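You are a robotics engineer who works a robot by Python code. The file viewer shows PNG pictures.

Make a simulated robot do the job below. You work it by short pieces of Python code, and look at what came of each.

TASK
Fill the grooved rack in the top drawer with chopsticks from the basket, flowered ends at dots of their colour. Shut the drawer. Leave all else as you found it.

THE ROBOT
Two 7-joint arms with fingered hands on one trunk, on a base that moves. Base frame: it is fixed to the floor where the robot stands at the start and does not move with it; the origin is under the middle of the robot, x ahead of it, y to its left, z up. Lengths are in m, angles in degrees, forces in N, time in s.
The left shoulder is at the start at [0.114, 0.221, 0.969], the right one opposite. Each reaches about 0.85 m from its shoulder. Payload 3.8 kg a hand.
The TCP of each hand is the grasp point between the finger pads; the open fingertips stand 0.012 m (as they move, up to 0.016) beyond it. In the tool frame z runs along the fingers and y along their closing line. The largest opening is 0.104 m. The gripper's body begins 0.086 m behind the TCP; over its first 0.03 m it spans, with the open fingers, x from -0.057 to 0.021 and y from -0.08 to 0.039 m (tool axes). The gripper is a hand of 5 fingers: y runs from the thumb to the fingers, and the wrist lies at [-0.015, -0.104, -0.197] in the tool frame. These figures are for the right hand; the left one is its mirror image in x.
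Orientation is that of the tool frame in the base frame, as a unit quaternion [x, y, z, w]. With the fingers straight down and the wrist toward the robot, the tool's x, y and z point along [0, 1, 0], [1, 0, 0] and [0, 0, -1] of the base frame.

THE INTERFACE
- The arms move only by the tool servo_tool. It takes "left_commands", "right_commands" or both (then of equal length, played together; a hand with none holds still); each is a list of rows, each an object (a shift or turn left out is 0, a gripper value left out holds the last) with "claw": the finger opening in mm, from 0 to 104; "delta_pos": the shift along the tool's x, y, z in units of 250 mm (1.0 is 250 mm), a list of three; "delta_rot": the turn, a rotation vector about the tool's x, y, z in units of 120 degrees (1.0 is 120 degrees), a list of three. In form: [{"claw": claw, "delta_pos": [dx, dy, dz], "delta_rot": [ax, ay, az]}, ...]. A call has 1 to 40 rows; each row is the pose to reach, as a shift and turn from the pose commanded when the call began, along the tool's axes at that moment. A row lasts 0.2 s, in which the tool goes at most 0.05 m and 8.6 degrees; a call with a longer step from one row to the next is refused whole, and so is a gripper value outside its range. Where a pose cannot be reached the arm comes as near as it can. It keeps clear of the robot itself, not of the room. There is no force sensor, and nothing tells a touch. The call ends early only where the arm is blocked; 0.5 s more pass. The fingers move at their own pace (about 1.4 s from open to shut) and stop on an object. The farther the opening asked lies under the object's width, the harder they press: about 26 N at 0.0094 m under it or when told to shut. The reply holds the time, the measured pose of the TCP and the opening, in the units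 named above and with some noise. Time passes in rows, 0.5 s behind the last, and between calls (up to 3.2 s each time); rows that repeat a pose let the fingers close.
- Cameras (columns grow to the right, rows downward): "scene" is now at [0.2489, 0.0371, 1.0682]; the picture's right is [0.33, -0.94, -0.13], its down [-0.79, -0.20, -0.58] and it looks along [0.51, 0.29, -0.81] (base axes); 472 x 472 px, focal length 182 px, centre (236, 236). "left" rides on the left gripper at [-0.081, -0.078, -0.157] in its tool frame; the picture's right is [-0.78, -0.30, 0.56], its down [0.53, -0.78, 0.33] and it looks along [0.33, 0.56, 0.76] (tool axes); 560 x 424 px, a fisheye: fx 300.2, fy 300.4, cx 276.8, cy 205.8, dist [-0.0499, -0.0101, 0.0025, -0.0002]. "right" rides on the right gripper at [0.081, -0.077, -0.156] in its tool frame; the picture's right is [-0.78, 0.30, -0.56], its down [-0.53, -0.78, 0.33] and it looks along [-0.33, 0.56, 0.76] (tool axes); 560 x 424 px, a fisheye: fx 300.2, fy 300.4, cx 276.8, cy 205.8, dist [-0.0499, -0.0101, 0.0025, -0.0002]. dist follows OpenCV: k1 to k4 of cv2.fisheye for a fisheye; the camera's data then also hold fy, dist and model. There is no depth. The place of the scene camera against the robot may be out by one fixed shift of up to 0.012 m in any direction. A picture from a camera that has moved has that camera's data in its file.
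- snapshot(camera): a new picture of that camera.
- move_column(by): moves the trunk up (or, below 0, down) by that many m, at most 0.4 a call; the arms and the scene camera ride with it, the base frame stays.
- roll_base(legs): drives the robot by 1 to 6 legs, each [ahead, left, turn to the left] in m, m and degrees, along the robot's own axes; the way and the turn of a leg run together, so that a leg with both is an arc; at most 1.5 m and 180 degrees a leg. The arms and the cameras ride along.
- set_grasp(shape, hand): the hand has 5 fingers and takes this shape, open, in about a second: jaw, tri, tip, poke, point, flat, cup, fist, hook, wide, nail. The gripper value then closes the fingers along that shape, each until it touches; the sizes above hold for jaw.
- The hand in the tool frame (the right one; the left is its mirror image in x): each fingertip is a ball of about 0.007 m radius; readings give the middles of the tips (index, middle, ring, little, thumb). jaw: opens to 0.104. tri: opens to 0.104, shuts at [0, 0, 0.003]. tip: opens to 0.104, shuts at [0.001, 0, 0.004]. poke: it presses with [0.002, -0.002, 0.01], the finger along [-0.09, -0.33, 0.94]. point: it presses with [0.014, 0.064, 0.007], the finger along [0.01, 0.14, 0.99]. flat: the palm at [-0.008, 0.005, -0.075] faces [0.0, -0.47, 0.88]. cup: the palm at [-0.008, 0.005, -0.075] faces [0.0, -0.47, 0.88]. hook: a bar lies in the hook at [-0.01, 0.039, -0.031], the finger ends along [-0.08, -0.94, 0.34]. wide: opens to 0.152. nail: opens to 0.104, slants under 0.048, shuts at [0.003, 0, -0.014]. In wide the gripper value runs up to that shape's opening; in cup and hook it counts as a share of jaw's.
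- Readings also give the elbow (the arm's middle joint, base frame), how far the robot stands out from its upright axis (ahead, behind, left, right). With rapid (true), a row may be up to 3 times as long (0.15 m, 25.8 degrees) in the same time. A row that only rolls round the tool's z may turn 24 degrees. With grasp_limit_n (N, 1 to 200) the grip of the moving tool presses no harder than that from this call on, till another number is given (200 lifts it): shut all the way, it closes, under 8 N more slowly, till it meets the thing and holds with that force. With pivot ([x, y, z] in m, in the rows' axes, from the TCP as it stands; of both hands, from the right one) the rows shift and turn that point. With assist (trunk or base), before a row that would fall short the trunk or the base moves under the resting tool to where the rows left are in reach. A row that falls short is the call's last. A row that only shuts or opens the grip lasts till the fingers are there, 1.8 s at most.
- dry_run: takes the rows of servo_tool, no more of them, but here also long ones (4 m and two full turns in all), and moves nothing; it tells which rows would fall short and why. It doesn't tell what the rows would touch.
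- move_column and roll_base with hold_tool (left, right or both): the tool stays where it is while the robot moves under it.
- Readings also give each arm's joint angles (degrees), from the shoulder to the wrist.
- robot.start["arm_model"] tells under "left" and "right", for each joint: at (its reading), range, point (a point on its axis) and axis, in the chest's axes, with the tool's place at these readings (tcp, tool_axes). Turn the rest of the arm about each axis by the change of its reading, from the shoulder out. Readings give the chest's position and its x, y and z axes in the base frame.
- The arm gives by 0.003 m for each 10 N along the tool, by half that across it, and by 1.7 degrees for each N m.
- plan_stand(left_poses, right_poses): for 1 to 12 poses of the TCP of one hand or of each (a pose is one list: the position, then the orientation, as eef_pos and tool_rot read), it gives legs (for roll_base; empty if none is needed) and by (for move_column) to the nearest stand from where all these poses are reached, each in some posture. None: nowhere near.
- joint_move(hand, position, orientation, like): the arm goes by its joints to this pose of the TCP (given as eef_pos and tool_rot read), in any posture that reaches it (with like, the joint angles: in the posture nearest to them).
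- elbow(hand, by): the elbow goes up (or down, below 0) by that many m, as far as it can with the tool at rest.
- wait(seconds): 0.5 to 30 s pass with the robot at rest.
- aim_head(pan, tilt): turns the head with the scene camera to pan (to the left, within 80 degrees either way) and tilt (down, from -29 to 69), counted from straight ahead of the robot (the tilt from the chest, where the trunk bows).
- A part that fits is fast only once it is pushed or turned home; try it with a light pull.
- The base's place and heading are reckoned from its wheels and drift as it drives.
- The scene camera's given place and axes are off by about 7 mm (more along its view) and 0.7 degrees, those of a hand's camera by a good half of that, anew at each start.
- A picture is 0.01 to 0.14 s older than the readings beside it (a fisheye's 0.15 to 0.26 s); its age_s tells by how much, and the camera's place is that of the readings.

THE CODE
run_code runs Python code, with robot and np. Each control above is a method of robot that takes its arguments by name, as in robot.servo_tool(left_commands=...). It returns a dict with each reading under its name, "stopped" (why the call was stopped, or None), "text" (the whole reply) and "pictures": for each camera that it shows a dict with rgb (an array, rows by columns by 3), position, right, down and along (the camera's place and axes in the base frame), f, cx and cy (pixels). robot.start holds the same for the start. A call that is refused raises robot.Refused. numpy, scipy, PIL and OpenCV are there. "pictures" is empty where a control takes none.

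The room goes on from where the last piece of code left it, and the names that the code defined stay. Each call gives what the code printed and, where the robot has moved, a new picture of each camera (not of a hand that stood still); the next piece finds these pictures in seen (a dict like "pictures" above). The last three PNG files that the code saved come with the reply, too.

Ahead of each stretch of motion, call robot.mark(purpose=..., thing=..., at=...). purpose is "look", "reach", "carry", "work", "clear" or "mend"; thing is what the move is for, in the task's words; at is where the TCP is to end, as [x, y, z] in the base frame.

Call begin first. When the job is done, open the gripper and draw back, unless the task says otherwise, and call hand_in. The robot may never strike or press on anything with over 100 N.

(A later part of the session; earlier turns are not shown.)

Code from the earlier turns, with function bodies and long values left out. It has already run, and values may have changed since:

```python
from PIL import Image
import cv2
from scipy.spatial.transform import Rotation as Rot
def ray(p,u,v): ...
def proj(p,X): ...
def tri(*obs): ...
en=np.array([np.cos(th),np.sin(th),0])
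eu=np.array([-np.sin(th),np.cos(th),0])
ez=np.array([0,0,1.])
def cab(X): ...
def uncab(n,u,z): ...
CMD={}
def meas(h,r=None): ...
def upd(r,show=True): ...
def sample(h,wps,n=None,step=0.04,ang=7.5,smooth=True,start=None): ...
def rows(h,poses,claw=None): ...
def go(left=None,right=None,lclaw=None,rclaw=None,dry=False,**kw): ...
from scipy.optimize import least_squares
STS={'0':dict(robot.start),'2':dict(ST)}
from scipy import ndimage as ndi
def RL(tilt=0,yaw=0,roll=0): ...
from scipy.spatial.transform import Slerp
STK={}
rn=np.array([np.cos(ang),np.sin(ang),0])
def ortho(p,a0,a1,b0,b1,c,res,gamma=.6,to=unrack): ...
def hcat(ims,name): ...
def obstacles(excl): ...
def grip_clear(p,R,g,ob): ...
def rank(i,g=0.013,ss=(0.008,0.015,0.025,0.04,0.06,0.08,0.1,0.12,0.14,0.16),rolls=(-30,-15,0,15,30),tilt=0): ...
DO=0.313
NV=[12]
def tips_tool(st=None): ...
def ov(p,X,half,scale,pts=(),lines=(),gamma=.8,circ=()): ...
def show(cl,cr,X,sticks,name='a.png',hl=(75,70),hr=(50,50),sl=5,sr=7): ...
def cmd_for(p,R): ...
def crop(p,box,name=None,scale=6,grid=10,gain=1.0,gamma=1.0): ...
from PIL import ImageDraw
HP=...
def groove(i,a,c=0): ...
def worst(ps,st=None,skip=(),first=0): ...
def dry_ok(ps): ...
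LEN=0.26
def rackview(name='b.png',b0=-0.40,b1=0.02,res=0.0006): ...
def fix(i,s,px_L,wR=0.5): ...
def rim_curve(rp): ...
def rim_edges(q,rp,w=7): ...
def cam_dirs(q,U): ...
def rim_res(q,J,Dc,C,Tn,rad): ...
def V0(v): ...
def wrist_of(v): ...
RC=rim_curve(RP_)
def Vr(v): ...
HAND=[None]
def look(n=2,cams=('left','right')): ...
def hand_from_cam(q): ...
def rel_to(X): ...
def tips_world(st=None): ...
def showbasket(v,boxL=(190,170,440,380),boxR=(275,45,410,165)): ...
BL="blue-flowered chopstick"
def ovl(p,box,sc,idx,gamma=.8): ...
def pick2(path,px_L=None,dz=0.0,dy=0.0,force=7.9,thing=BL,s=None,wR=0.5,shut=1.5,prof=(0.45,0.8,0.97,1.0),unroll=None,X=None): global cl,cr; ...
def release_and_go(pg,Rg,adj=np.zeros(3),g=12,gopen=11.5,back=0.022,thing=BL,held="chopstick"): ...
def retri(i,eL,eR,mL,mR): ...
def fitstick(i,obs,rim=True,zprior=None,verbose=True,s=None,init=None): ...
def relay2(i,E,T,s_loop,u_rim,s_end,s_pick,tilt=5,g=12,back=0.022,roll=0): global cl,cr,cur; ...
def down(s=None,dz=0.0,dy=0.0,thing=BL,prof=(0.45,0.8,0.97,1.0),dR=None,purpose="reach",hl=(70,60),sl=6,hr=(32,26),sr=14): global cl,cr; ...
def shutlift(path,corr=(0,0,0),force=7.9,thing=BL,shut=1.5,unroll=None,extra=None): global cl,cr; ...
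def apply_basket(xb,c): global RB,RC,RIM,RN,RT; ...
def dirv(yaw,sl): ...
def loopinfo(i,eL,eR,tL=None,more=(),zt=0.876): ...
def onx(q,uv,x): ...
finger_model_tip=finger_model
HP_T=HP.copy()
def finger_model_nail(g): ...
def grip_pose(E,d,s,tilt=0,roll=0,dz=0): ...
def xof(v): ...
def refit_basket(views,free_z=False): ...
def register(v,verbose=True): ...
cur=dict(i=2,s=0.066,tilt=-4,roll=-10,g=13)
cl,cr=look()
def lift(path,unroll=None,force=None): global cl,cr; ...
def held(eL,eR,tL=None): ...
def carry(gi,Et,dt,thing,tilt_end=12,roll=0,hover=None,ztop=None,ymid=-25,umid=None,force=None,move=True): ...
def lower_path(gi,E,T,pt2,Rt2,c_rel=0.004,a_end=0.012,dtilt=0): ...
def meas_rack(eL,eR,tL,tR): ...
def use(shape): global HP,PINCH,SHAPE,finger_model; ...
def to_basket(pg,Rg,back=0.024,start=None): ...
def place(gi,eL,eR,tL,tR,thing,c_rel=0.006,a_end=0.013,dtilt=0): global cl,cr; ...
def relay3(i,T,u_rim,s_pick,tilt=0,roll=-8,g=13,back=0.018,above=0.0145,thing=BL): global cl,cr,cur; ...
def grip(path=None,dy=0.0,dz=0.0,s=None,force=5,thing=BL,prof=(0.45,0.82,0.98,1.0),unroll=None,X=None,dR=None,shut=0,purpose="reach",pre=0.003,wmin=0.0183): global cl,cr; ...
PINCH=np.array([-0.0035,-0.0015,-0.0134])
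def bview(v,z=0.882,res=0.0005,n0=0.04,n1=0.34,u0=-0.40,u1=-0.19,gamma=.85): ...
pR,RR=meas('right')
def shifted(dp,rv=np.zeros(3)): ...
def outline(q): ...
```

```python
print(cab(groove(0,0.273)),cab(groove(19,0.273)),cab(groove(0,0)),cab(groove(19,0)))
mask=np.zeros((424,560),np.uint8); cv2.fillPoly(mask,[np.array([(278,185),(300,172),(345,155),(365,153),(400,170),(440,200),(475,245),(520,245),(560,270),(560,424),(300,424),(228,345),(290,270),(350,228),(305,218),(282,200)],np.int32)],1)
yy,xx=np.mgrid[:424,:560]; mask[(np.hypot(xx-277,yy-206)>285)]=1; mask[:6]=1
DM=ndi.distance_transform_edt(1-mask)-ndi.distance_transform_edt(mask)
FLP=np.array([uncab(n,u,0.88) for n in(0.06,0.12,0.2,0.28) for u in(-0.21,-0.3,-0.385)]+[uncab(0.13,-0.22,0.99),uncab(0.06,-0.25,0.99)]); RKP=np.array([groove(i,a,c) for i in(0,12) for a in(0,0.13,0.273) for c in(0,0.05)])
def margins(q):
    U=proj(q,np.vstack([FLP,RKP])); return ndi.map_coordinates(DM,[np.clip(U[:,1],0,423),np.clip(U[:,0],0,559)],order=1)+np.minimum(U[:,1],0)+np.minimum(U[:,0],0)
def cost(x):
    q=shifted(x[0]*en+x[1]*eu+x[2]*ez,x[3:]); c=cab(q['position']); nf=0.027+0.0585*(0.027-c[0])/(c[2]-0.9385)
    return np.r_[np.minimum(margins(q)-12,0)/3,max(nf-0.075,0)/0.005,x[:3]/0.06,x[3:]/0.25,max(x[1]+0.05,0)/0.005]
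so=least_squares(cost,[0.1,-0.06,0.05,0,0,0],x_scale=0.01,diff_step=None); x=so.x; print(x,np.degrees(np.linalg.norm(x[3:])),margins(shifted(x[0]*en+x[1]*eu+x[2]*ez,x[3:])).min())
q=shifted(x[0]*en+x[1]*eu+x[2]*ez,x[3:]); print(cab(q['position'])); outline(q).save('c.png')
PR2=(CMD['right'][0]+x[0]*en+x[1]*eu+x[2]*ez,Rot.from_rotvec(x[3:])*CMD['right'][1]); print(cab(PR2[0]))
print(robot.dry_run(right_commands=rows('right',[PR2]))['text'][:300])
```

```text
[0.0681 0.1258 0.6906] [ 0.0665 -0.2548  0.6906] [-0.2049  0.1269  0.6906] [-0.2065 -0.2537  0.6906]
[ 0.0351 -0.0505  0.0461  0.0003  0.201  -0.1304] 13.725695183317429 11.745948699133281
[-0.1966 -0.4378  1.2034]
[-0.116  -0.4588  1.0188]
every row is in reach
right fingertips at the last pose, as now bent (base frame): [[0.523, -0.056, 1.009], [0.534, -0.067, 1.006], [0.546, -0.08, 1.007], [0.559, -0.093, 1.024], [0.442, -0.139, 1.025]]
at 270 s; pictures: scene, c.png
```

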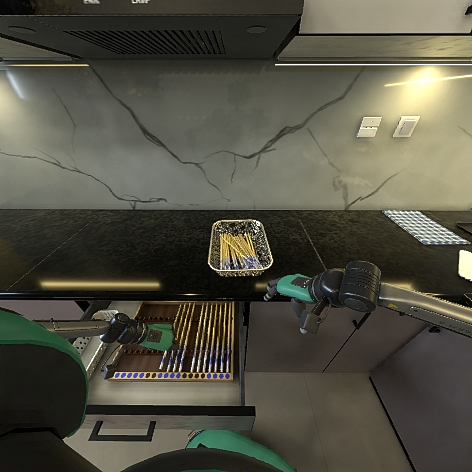

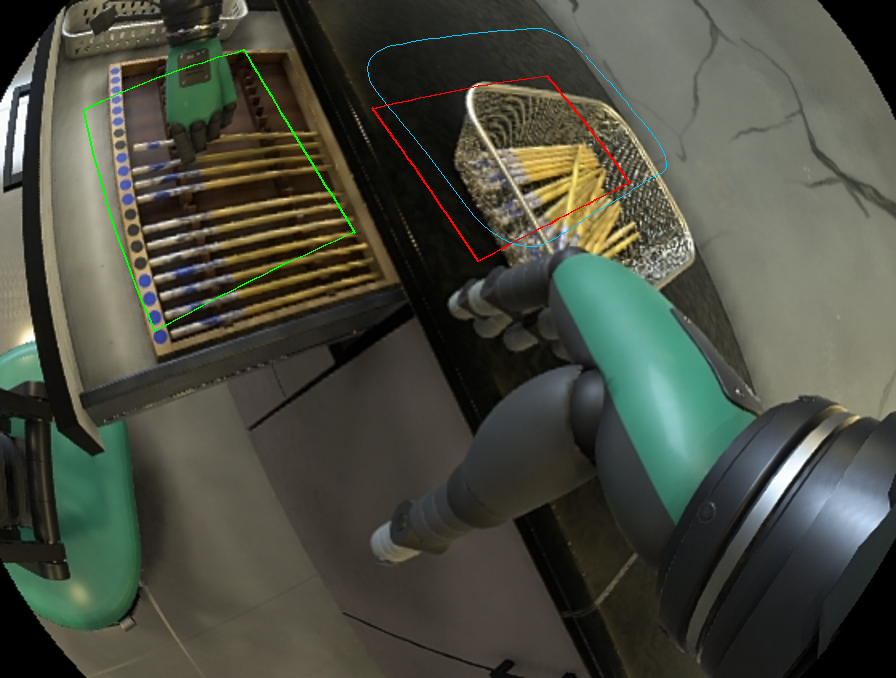

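```python
x[0]-=0.014; PR2=(CMD['right'][0]+x[0]*en+x[1]*eu+x[2]*ez,Rot.from_rotvec(x[3:])*CMD['right'][1]); print(margins(shifted(x[0]*en+x[1]*eu+x[2]*ez,x[3:])).min())
def obst_boxes():
    return {'front':([-DO-0.005,-0.325,0.63],[-DO+0.018,0.325,0.825]),'counter':([-0.022,-2,0.825],[0.6,2,0.863]),'wallR':([-DO,-0.31,0.63],[0.1,-0.291,0.75]),'side':([0,-0.34,0.6],[0.5,-0.305,0.83]),'wallL':([-DO,0.28,0.63],[0,0.305,0.76]),
      'basket':([0.025,-0.415,0.86],[0.354,-0.172,0.943])}
Rg=RL(5,22,0); pg=uncab(0.125,-0.33,0.965)-Rg.apply(PINCH)
p0,R0=CMD['left']; adj=-0.0015*rn-0.003*ez; st=(p0+adj,R0); c0=cab(st[0]); pp,Rp=cmd_for(pg,Rg); sl=Slerp([0,1],Rot.concatenate([R0,Rp]))
w=[(uncab(-0.125,-0.07,0.785),sl(0.1)),(uncab(-0.11,-0.16,0.90),sl(0.3)),(uncab(-0.03,-0.26,0.975),sl(0.65)),(uncab(0.07,-0.315,0.97),sl(0.95)),(pp,Rp)]
b=sample('left',w,step=0.044,ang=7.5,start=(st[0]+ez*0.02,R0)); pl=b[-2][0]; ps=[(st[0]+ez*0.007,R0),(st[0]+ez*0.02,R0)]+b[:-1]+[(pl+(pp-pl)*f,Rp) for f in(0.6,0.9,0.985,1,1)]
pr0,Rr0=CMD['right']; sr=Slerp([0,1],Rot.concatenate([Rr0,PR2[1]])); F=np.clip(np.arange(1,len(ps)+1)/9,0,1); F=F*F*(3-2*F); rs=[(pr0+(PR2[0]-pr0)*f,sr(f)) for f in F]
print(worst(ps[3:]),dry_ok([st]+ps))
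if dry_ok([st]+ps):
    robot.mark(purpose="clear",thing=BL,at=list(st[0])); r=robot.servo_tool(left_commands=rows('left',[st]*3,[None,None,11.5])); upd(r,False); CMD['left']=st
    robot.mark(purpose="reach",thing=BL,at=list(pg)); go(left=ps,right=rs,lclaw=[None]*3+[16]*(len(ps)-3))
    XR0=None; cl,cr=look(4); v=str(NV[0])
    hcat([bview('L'+v,res=0.00033,z=0.886),bview('R'+v,res=0.00033,z=0.886)],'b.png'); rackview('c.png')
```

```text
10.713698706733595
[('h-basket', 0.015), ('h-counter', 0.062), ('h-rhand', 0.08), ('h-front', 0.082)] True
t 275.8 stopped None
  left [0.6972, 0.0765, 0.9556] [0.956, 0.29, 0.039, -0.011] gap 0.0162 q [58.1, 31.9, -48.8, 66.7, 69.0, -61.2, -30.3] elb [0.3441, 0.3068, 1.1344]
  right [0.4721, -0.1024, 1.0183] [0.402, 0.91, -0.034, -0.091] gap 0.1038 q [83.4, 44.1, -86.5, 109.1, -97.5, 59.4, -162.7] elb [0.2395, -0.4477, 1.2294]
  err left [ 0.0827 -0.7199  3.8774] 0.2
  err right [ 0.8927 -0.6345 -0.466 ] 0.22
L82 rim 48 0.14 dots 0 0.00 tcp shift [-2.1 -0.2 -0.7]
R82 rim 83 0.22 dots 20 0.13 tcp shift [-2.5  0.4  0.1]
at 276 s; pictures: scene, right, left, b.png, c.png
```

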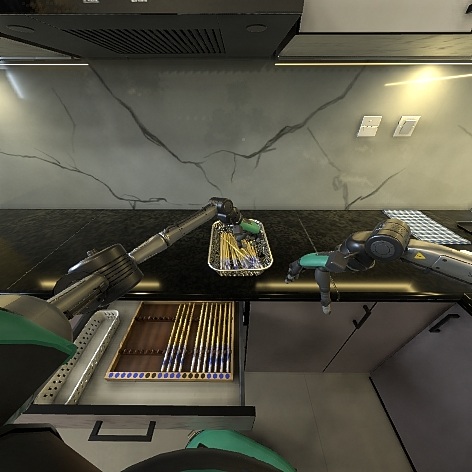

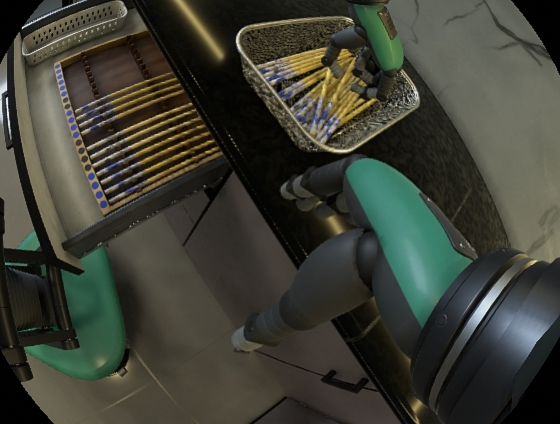

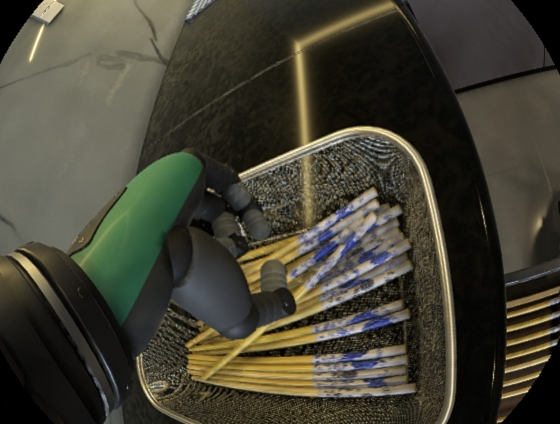

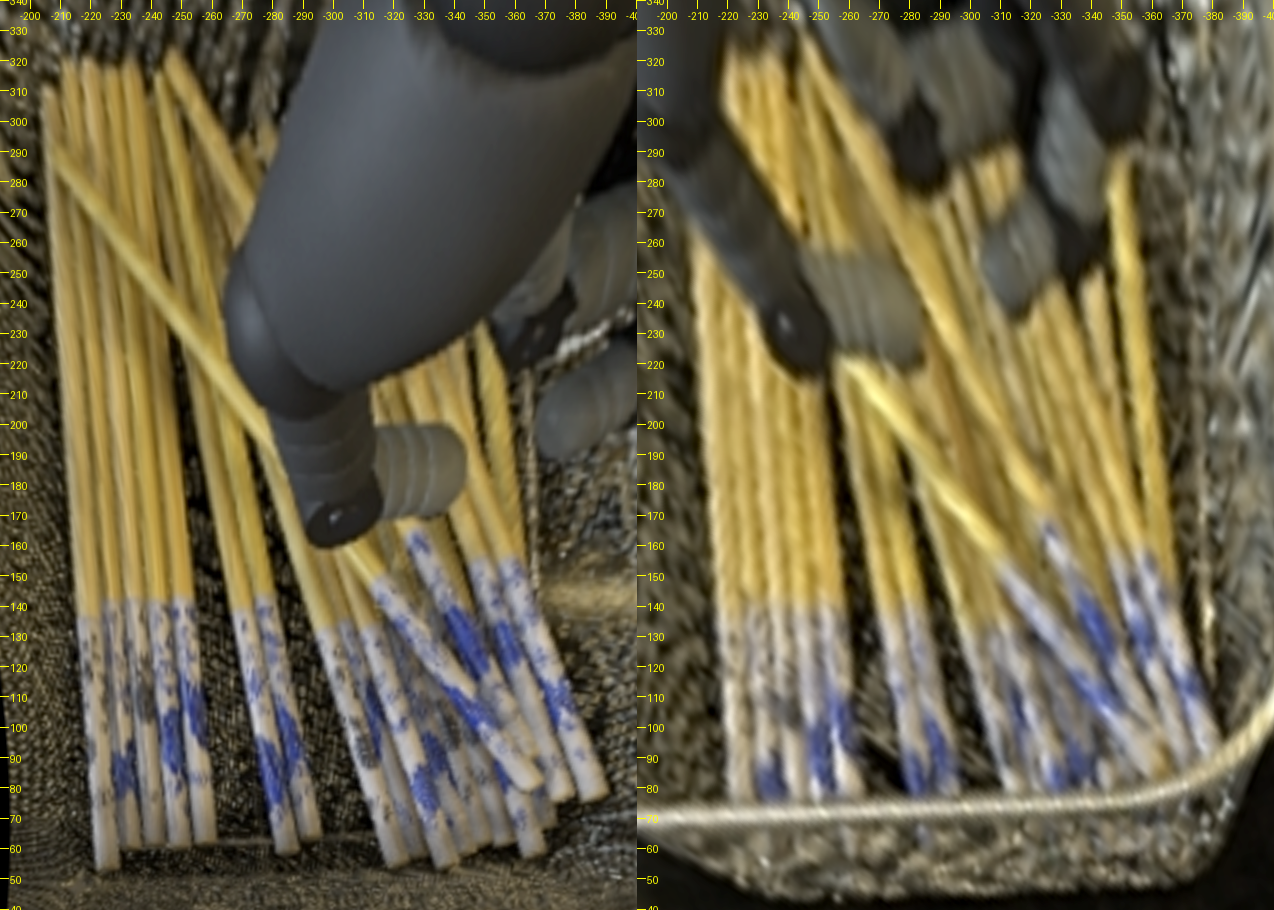

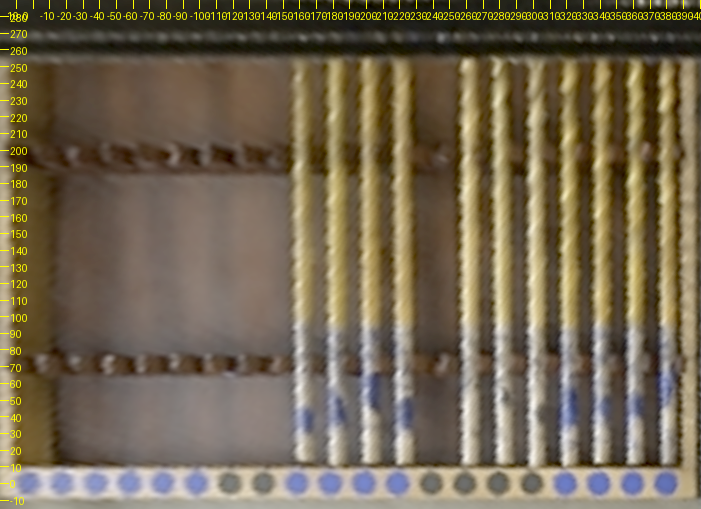

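```python
hcat([crop(cl,(275,175,425,325),None,6.4,10,gamma=.85),crop(cr,(262,52,382,152),None,8.4,10,gamma=1.0)],'b.png')
hcat([crop(cl,(180,285,425,405),None,7.5,10,gamma=.85)],'c.png')
```

```text
at 276 s; pictures: b.png, c.png
```

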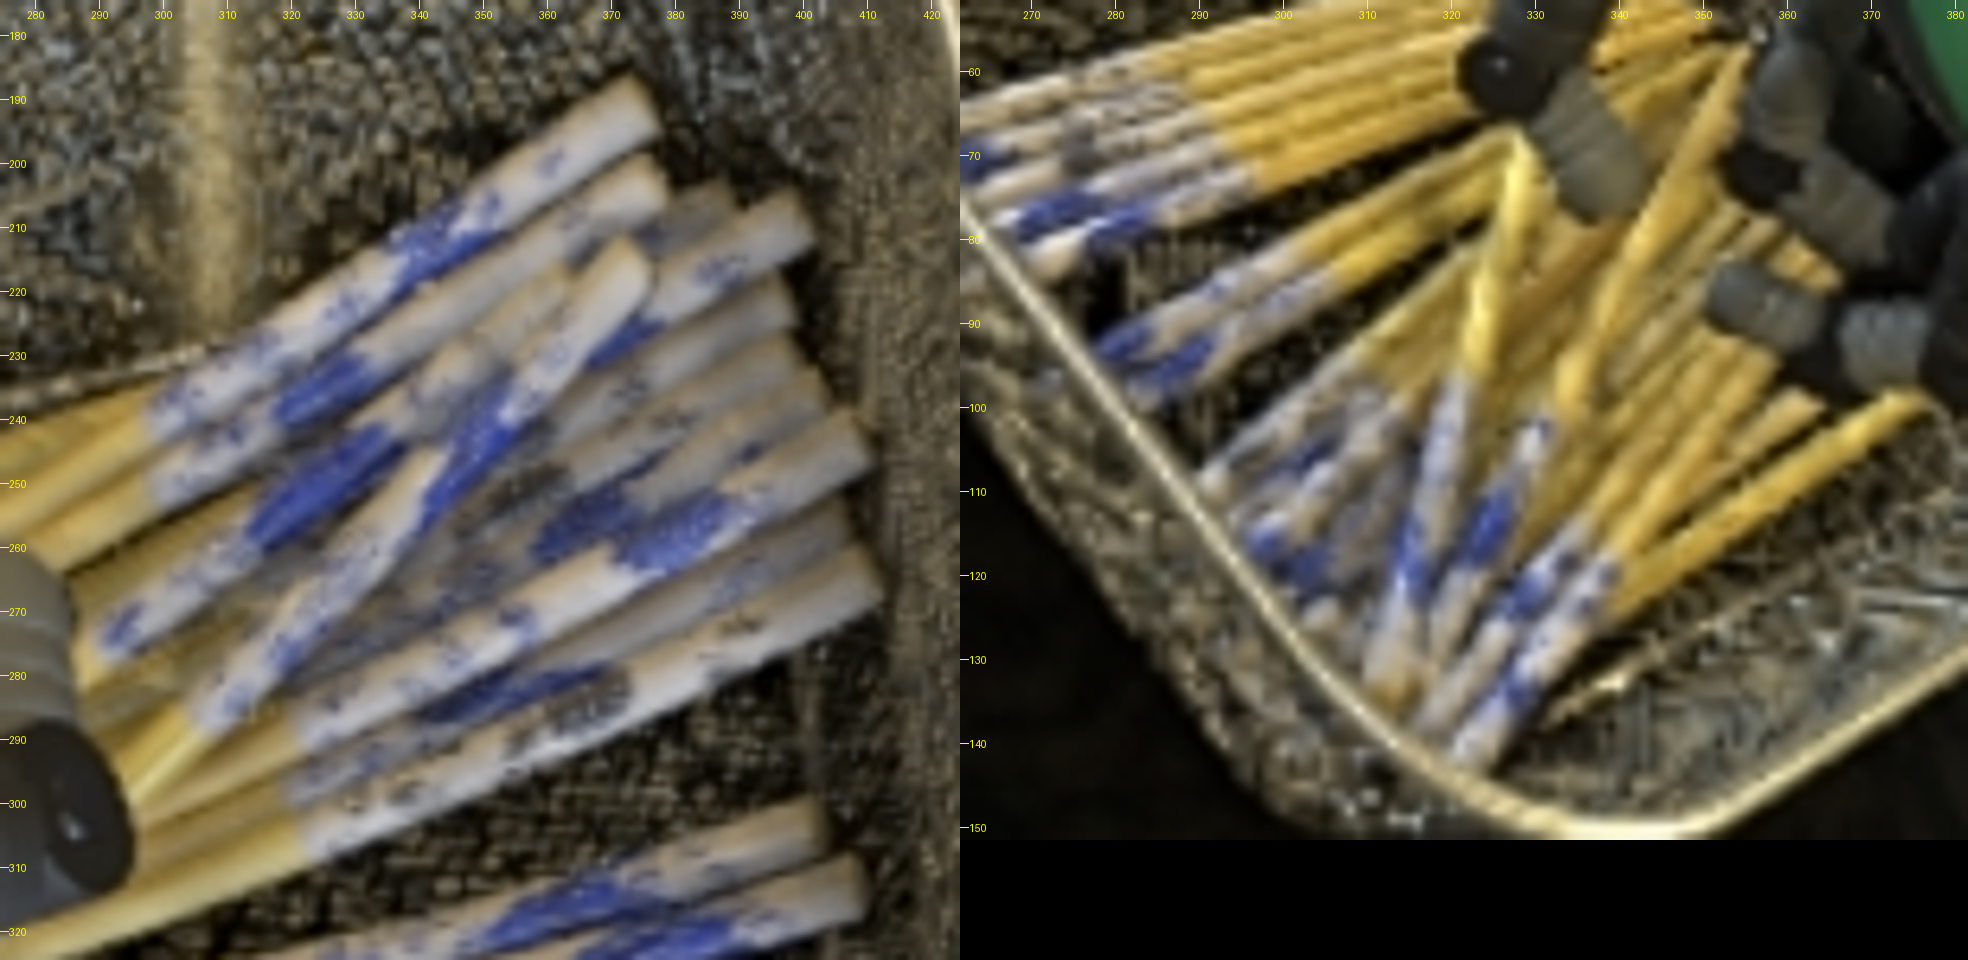

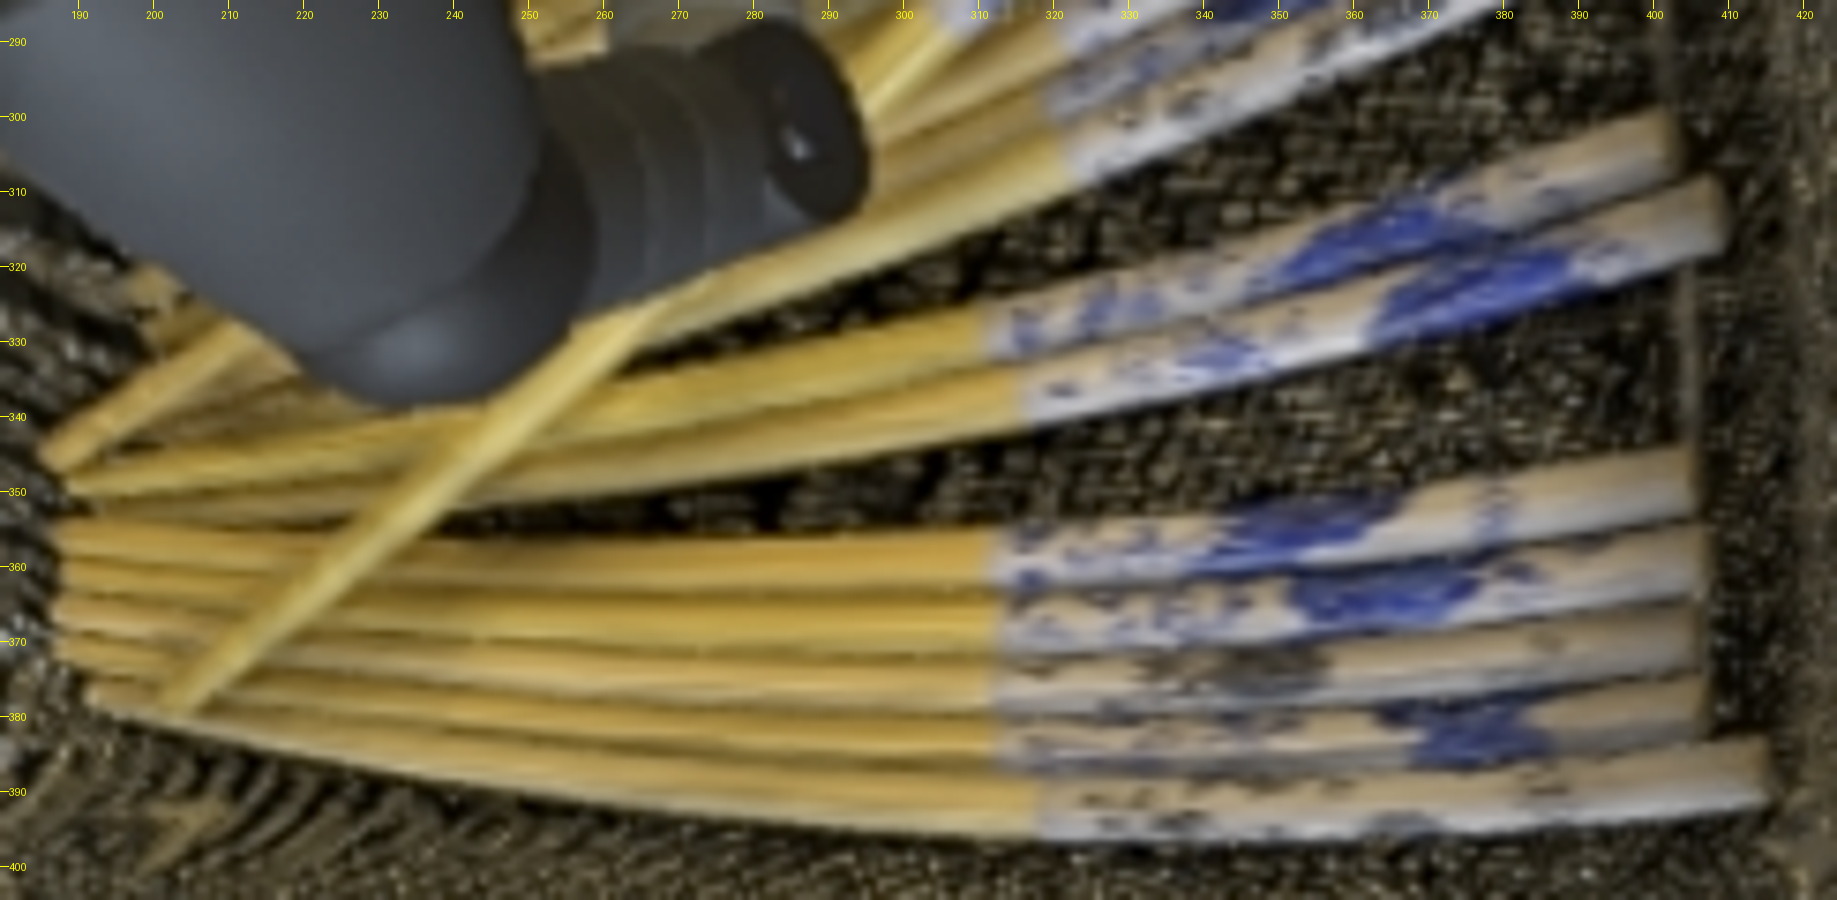

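```python
M={'C1':((374,215),(306,287),(322,96.5),(312.7,134)),'C2':((361,216),(290,276),(332,100.5),None),'C3':((377,203),(298,251),(335.3,114),(316.5,138)),'C4':((375.5,190),(297,241),(339,118.5),(321,142)),
'C5':((409,243),(321,290),(313,99),None),'D1':((410,264),(322,305.5),(309.5,94),None),'A1':((415,387),(318,392.5),(288,59),None),'A5':((405,349),(311.5,358.5),(296,73.5),None),'A4':((407,359.5),(313,367),(293.5,69.5),None),
'P1':((408.5,313),(316,337),(302,81),None),'P2':((402.5,303.5),(311,328.5),(305.5,85),None)}
for k,(eL,bL,bR,eR) in M.items():
    B,e=tri((cl,*bL),(cr,*bR)); print(k,np.round(cab(B),4),e[0],np.round(proj(cl,B)-bL,1),end=' ')
    if eR: E,e=tri((cl,*eL),(cr,*eR)); print(np.round(cab(E),4),e[0],round(np.linalg.norm(E-B),4))
    else: print()
T,e=tri((cl,186,346),(cr,355,57)); print('C2 tip',cab(T),e)
print(proj(cr,tips_world())); hcat([ov(cr,tips_world().mean(0),(30,28),14,circ=[(tips_world()[0],.007),(tips_world()[1],.0078)])],'c.png')
```

```text
C1 [ 0.1431 -0.314   0.8954] 0.001 [-1.  -0.8] [ 0.0791 -0.3638  0.8937] 0.0009 0.0811
C2 [ 0.1612 -0.3254  0.8924] 0.0009 [-0.8 -0.6] 
C3 [ 0.1553 -0.3477  0.8866] 0.0 [-0. -0.] [ 0.0746 -0.3719  0.8988] 0.002 0.0851
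C4 [ 0.156  -0.3572  0.8867] 0.0 [-0. -0.] [ 0.073  -0.3808  0.9033] 0.002 0.0879
C5 [ 0.1325 -0.3104  0.8869] 0.0002 [0.2 0.1] 
D1 [ 0.1344 -0.2982  0.8843] 0.0012 [-1.  -0.9] 
A1 [ 0.1339 -0.2249  0.8944] 0.0039 [-2.3 -3.7] 
A5 [ 0.1496 -0.2492  0.8756] 0.0004 [-0.3 -0.3] 
A4 [ 0.1457 -0.2423  0.8801] 0.0008 [-0.6 -0.7] 
P1 [ 0.1411 -0.2705  0.8831] 0.0009 [-0.7 -0.7] 
P2 [ 0.1488 -0.2773  0.8775] 0.0002 [-0.2 -0.1] 
C2 tip [ 0.3209 -0.2464  0.8877] [0.0013, 0.0013]
[[355.3703  86.6465]
 [338.6923  71.9941]]
at 276 s; pictures: c.png
```

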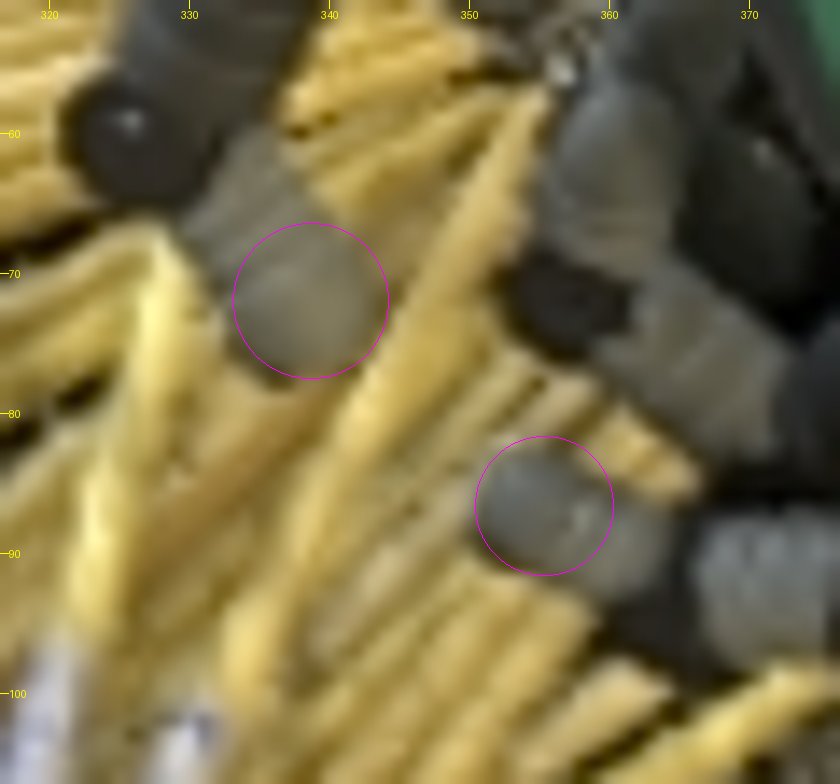

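```python
for k,eL,eR,tL,tR in[('39',(329.5,184.5),(98.2,110),(224.5,329.5),(214,125.8)),('40',(355.5,187.5),(93.5,147.3),(183,335),(215.3,128.8)),('43',(319.5,195),(103,135),(230.5,335),(217,143.8)),('47',(313,194),(92.7,101.5),(228.5,334.5),(208.3,117)),('48',(332.5,196.5),(92.5,131.8),(198.5,337),(212.7,123.3)),('51',(316.5,184.5),(95.2,76),(232.5,327.5),(203.3,104)),
 ('69',(330,174),(86.3,88.3),(184.5,339),(206.5,90.5)),('70',(335.5,176),(87,107.5),(175.5,338.5),(203,101)),('73',(332.5,173),(86,79.8),(191,337),(202.5,86.3)),('74',(340.5,175.5),(83,99),(180.5,338),(199,92.8)),('80',(328.5,174),(83.5,77.2),(189.5,345),(197.5,77.6)),('81',(339,179),(83.3,92.3),(173,344.5),(198,82.8))]:
    a,b=Vr('L'+k),Vr('R'+k); p,R=hand_from_cam(a); E=R.inv().apply(tri((a,*eL),(b,*eR))[0]-p); T=R.inv().apply(tri((a,*tL),(b,*tR))[0]-p); d=(T-E)/np.linalg.norm(T-E); t=tips_tool(STS[k]); m=t.mean(0)
    w=E+d*((m-E)@d)-m; y=t[0]-t[1]; nrm=np.cross(d,y); nrm/=np.linalg.norm(nrm)
    print(k,STS[k]['left_shape'],'below the tip line %.1f mm'%(w@nrm*1000),'lateral %.1f'%(w@y/np.linalg.norm(y)*1000),'apart %.1f'%(np.linalg.norm(y)*1000),'gap',STS[k]['left_finger_gap'],'pitch %.0f'%np.degrees(np.arcsin(d[2])))
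```

```text
39 tip below the tip line 1.4 mm lateral -0.7 apart 18.0 gap 0.0062 pitch 34
40 tip below the tip line 1.9 mm lateral -0.1 apart 18.0 gap 0.0054 pitch 18
43 tip below the tip line 2.1 mm lateral -0.4 apart 17.4 gap 0.0068 pitch 36
47 tip below the tip line 0.1 mm lateral 0.6 apart 17.7 gap 0.006 pitch 36
48 tip below the tip line 0.4 mm lateral 0.2 apart 17.7 gap 0.006 pitch 25
51 tip below the tip line -2.0 mm lateral -0.3 apart 18.3 gap 0.005 pitch 38
69 nail below the tip line -0.4 mm lateral -1.0 apart 19.2 gap 0.0039 pitch 23
70 nail below the tip line 0.7 mm lateral 0.2 apart 19.2 gap 0.0045 pitch 21
73 nail below the tip line 1.7 mm lateral -0.2 apart 19.8 gap 0.0035 pitch 25
74 nail below the tip line 2.6 mm lateral 0.5 apart 18.6 gap 0.0034 pitch 21
80 nail below the tip line 1.6 mm lateral 0.2 apart 16.7 gap 0.0034 pitch 24
81 nail below the tip line 2.2 mm lateral 0.1 apart 19.1 gap 0.0026 pitch 17
at 276 s; pictures: none, as the robot has not moved
```

```python
def intool(k,uvL,uvR):
    a,b=Vr('L'+k),Vr('R'+k); p,R=hand_from_cam(a); X,e=tri((a,*uvL),(b,*uvR)); return R.inv().apply(X-p),e[0]
def ontool(k,uvR,x):
    a,b=Vr('L'+k),Vr('R'+k); p,R=hand_from_cam(a); o,d=ray(b,*uvR); o=R.inv().apply(o-p); d=R.inv().apply(d); return o+d*(x-o[0])/d[0]
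print(intool('82',(286.5,303.5),(326,59.3)),tips_tool(STS['82']))
print(intool('62',(288.5,311),(327.5,70)),ontool('62',(349.8,122),-0.0105),tips_tool(STS['62']))
print(intool('63',(279.5,290),(342.5,54.5)),ontool('63',(362,92),-0.0115),ontool('63',(383.5,96),-0.012),tips_tool(STS['63']))
print(intool('68',(282,295),(336.5,55)),ontool('68',(360,97.5),-0.0115),ontool('68',(381,99),-0.012),tips_tool(STS['68']))
print(intool('72',(282,295),(324.8,26.5)),ontool('72',(342.5,64.5),-0.0115),ontool('72',(360,64),-0.012),tips_tool(STS['72']))
hcat([crop(Vr('R63'),(325,35,400,110),None,12,10,gamma=.6),crop(Vr('R79'),(305,15,380,90),None,12,10,gamma=.6)],'c.png')
```

```text
(array([-0.0084, -0.0406, -0.0218]), 0.0005) [[-0.0029  0.015  -0.0137]
 [-0.003  -0.0157 -0.0145]]
(array([-0.0054, -0.0434, -0.0173]), 0.0008) [-0.0105  0.0309 -0.0185] [[-0.0036  0.0162 -0.0141]
 [-0.0014 -0.0187 -0.0145]]
(array([-0.0054, -0.0303, -0.0198]), 0.0013) [-0.0115  0.0208 -0.0154] [-0.012   0.0378 -0.0344] [[-0.0047  0.0039 -0.0142]
 [-0.003  -0.0078 -0.0158]]
(array([-0.0056, -0.0333, -0.0194]), 0.0015) [-0.0115  0.0255 -0.0152] [-0.012   0.04   -0.0356] [[-0.0048  0.008  -0.0143]
 [-0.0017 -0.0112 -0.0154]]
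(array([-0.0057, -0.0338, -0.0212]), 0.002) [-0.0115  0.0282 -0.0177] [-0.012   0.0413 -0.0378] [[-0.0044  0.0083 -0.0135]
 [-0.0033 -0.0113 -0.0159]]
at 276 s; pictures: c.png
```

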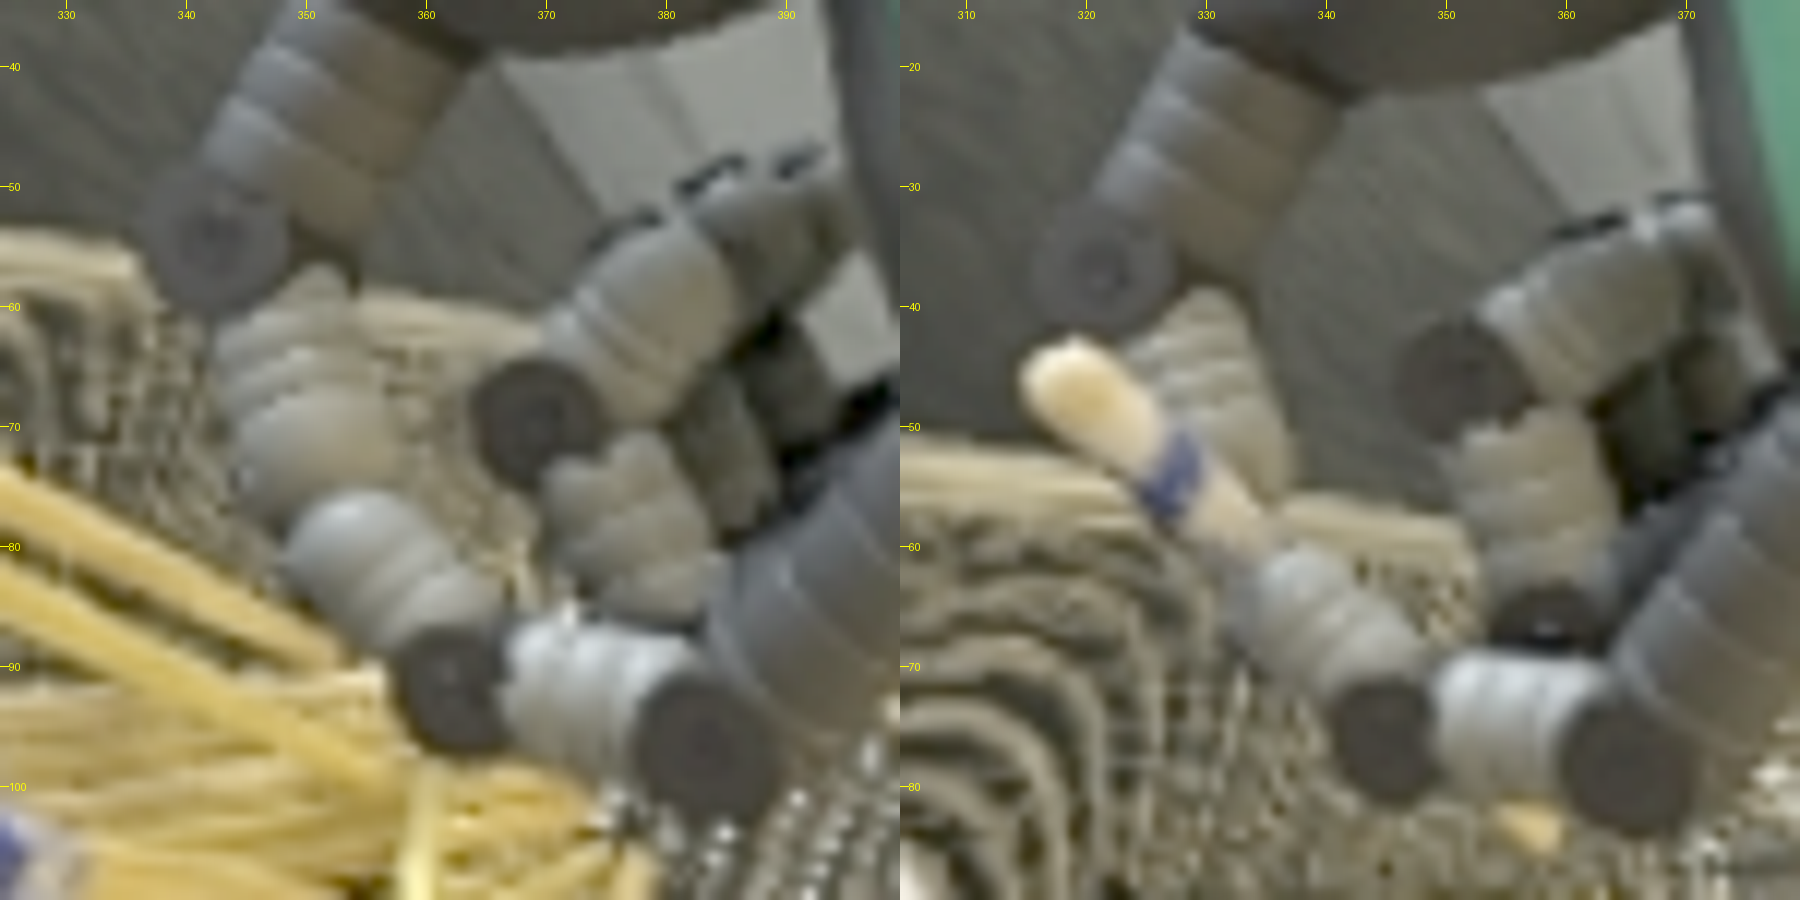

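```python
def finger_model_nail(g):
    it=np.array([-.0035,g/2+0.007,-.014]); dip=np.array([-.004,g/2+.024,-.0165]); pip=np.array([-.005,g/2+.038,-.036]); tt=np.array([-.003,-g/2-0.008,-.0153]); ip=np.array([-.001,-g/2-.031,-.020]); P=[]
    for a,b,r0,r1 in[(it,dip,.007,.0062),(dip,pip,.0062,.0075),(pip,np.array([-.003,.028,-.075]),.008,.009),(tt,ip,.0076,.0072),(ip,np.array([-.003,-.043,-.054]),.0075,.011),(np.array([-.003,-.043,-.054]),np.array([0,-.035,-.09]),.012,.018),
                     (np.array([.011,.005,-.03]),np.array([.011,.029,-.028]),.008,.008),(np.array([.027,.0,-.038]),np.array([.027,.026,-.034]),.008,.008)]:
        for s in np.linspace(0,1,8): P.append(np.r_[a+(b-a)*s,r0+(r1-r0)*s])
    return np.array(P)
finger_model=finger_model_nail
def onz(p,uv,z): o,d=ray(p,*uv); return o+d*(z-o[2])/d[2]
def guess(k,eL,bL,ze,zb):
    E,B=onz(cl,eL,ze),onz(cl,bL,zb); STK[k]=(E,(B-E)/np.linalg.norm(B-E))
NM={}
for j,(k,ze,zb) in enumerate([('C1',.896,.895),('C2',.893,.892),('C3',.893,.887),('C4',.894,.887),('C5',.888,.886),('D1',.886,.884),('A1',.888,.885),('A5',.878,.8775),('A4',.878,.8775),('P1',.884,.882),('P2',.878,.8775)]):
    NM[k]=10+j; guess(10+j,M[k][0],M[k][1],ze,zb)
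print(NM)
fitstick(10,[(cl,374,215,0),(cr,312.7,134,0),(cl,306,287,0.083),(cr,322,96.5,0.083),(cl,202,379,LEN),(cr,328,70,None),(cr,324,86,None),(cl,260,330,None)],rim=False,s=0.11)
fitstick(11,[(cl,290,276,0.085),(cr,332,100.5,0.085),(cl,325,250,None),(cr,324.5,114,None),(cl,186,346,LEN),(cr,355,57,LEN),(cr,341,82,None)],rim=False,s=0.11)
rank(10,0.012,(0.085,0.095,0.105,0.115,0.125),(-5,0,4,8,12),3)
hcat([ovl(cl,(175,175,425,405),4,list(STK)),ovl(cr,(250,30,390,152),6.8,list(STK),1.0)],'b.png')
```

```text
{'C1': 10, 'C2': 11, 'C3': 12, 'C4': 13, 'C5': 14, 'D1': 15, 'A1': 16, 'A5': 17, 'A4': 18, 'P1': 19, 'P2': 20}
10 [ 0.0784 -0.3635  0.895 ] yaw 36.7 slope 1.5 tip [ 0.2868 -0.2083  0.8882]
 chi 1.73 moved [ 1.2 -1.9 -2.6] rel [ 0.0453 -0.0135  0.0805]
11 [ 0.0861 -0.3631  0.892 ] yaw 26.6 slope 0.6 tip [ 0.3187 -0.2468  0.8891]
 chi 1.41 moved [-0.9 -3.2 -0.9] rel [0.0558 0.0082 0.0826]
stick 10 rolls (-5, 0, 4, 8, 12)
  s 0.085  -8.2(11)  -7.0(11)  -5.9(11)  -4.8(11)  -3.6(11)
  s 0.095  -8.3(11)  -6.8(11)  -5.5(11)  -4.2(11)  -3.0(11)
  s 0.105  -8.5(11)  -6.6(11)  -5.1(11)  -3.7(11)  -2.5(15)
  s 0.115  -8.1(11)  -6.2(11)  -4.7(11)  -3.2(11)  -1.7(11)
  s 0.125  -7.8(11)  -6.1(11)  -4.4(11)  -2.8(11)  -1.1(11)
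at 276 s; pictures: b.png
```

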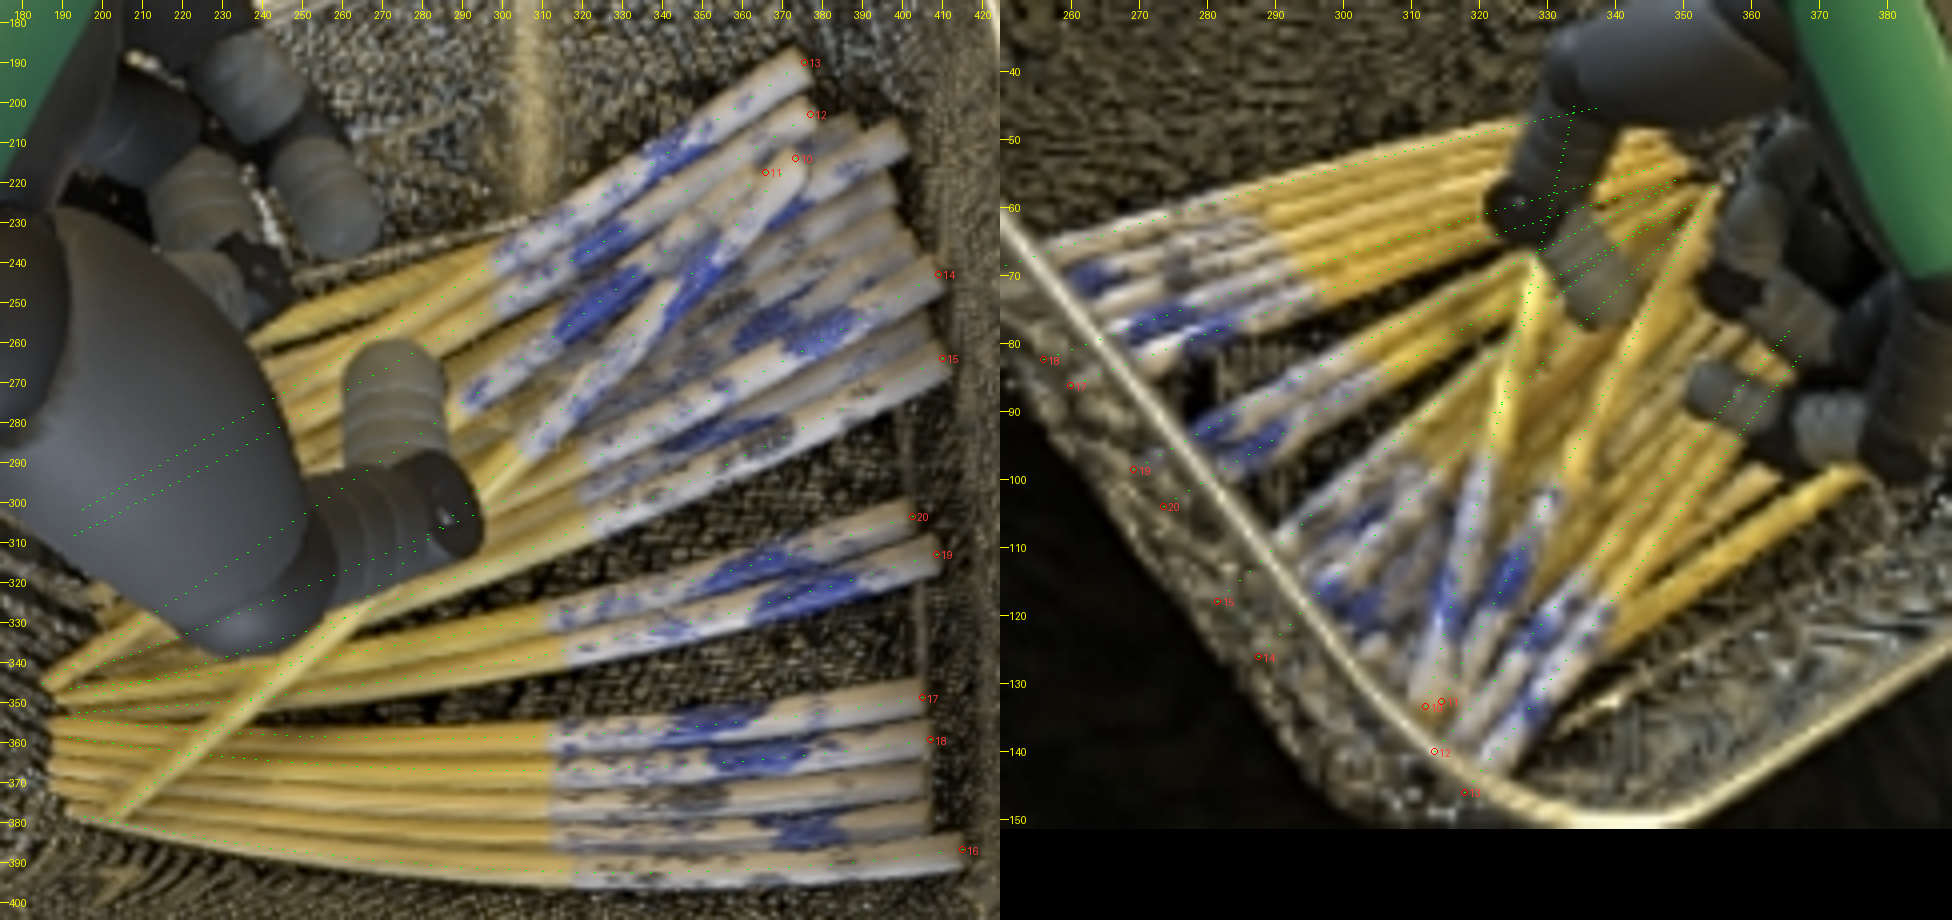

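```python
PINCH_T=np.array([-0.0005,-0.0008,0.0042]); PINCH_N=np.array([-0.0035,-0.0015,-0.0134])
def use(shape):
    global finger_model,PINCH,HP,SHAPE
    SHAPE=shape
    if shape=='nail': finger_model=finger_model_nail; PINCH=PINCH_N; HP=np.vstack([HP_T[HP_T[:,2]<-0.03],finger_model_nail(0.012)[::2]])
    else: finger_model=finger_model_tip; PINCH=PINCH_T; HP=HP_T
use('tip'); rank(10,0.010,(0.1,0.105,0.11,0.115,0.12),(-5,0,4,8,12),14)
XR0=xof('R82')
def hover(i,s,tilt,roll,g,back=0.016,thing=BL,purpose="reach",prof=((0.04,.1),(0.13,.3),(0.27,.55),(0.47,.8),(0.7,.95),(0.88,1),(0.975,1),(1,1),(1,1)),others=()):
    global cl,cr,cur
    cur=dict(i=i,s=s,tilt=tilt,roll=roll,g=g); pg,Rg=grip_pose(*STK[i],s,tilt,roll); print('room',grip_clear(pg,Rg,g/1000,obstacles([i])))
    p0,R0=CMD['left']; pt,Rt=HAND[0]; pp=p0+(pg-back*Rg.apply([0,0,1])-pt); Rp=Rg*Rt.inv()*R0; sl=Slerp([0,1],Rot.concatenate([R0,Rp])); dp=pp-p0; dh=dp*np.array([1,1,0])
    ps=[(p0+dh*h+ez*dp[2]*f,sl(h)) for f,h in prof]
    if not dry_ok(ps+[(p0+(pg-pt),Rp)]): return
    robot.mark(purpose=purpose,thing=thing,at=list(pg)); go(left=ps,lclaw=g); print(tips_tool())
    cl,cr=look(3); X=STK[i][0]+STK[i][1]*s; show(cl,cr,X,[STK[j] for j in (i,)+tuple(others)],hl=(85,80),sl=5.4,hr=(38,36),sr=12); print(rel_to(X))
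robot.mark(purpose="reach",thing=BL,at=list(STK[10][0]+STK[10][1]*0.112)); upd(robot.set_grasp(shape='tip',hand='left'),False)
hover(10,0.112,14,5,10,others=(11,15))
```

```text
stick 10 rolls (-5, 0, 4, 8, 12)
  s 0.1  -3.4(11)  -2.3(11)  -1.8(15)  -2.6(15)  -3.3(15)
  s 0.105  -2.7(11)  -1.6(11)  -2.0(15)  -2.8(15)  -3.6(15)
  s 0.11  -2.0(11)  -1.0(15)  -1.9(15)  -2.7(15)  -3.5(15)
  s 0.115  -1.6(11)  -0.7(15)  -1.4(15)  -2.2(15)  -3.1(15)
  s 0.12  -1.0(11)  -0.1(15)  -0.8(15)  -1.6(15)  -2.3(15)
room (np.float64(-0.00195417072701144), np.int64(15))
t 279.1 stopped None
  left [0.7269, 0.1156, 0.9106] [0.901, 0.414, 0.132, -0.009] gap 0.0113 q [51.8, 35.5, -52.2, 70.9, 48.7, -45.3, -9.6] elb [0.3223, 0.3245, 1.1147]
  right [0.4721, -0.1024, 1.0183] [0.402, 0.91, -0.034, -0.091] gap 0.1038 q [83.4, 44.1, -86.6, 109.1, -97.6, 59.4, -162.7] elb [0.2395, -0.4477, 1.2294]
  err left [1.6885 0.7119 2.8046] 0.16
[[-0.0004  0.01    0.0026]
 [-0.0001 -0.012   0.0018]]
L83 rim 60 0.16 dots 0 0.00 tcp shift [-1.9 -0.3  0.2]
R83 rim 76 0.46 dots 20 0.13 tcp shift [-2.6  0.4  0. ]
[-0.0009 -0.0003  0.015 ]
at 279 s; pictures: scene, left, a.png
```

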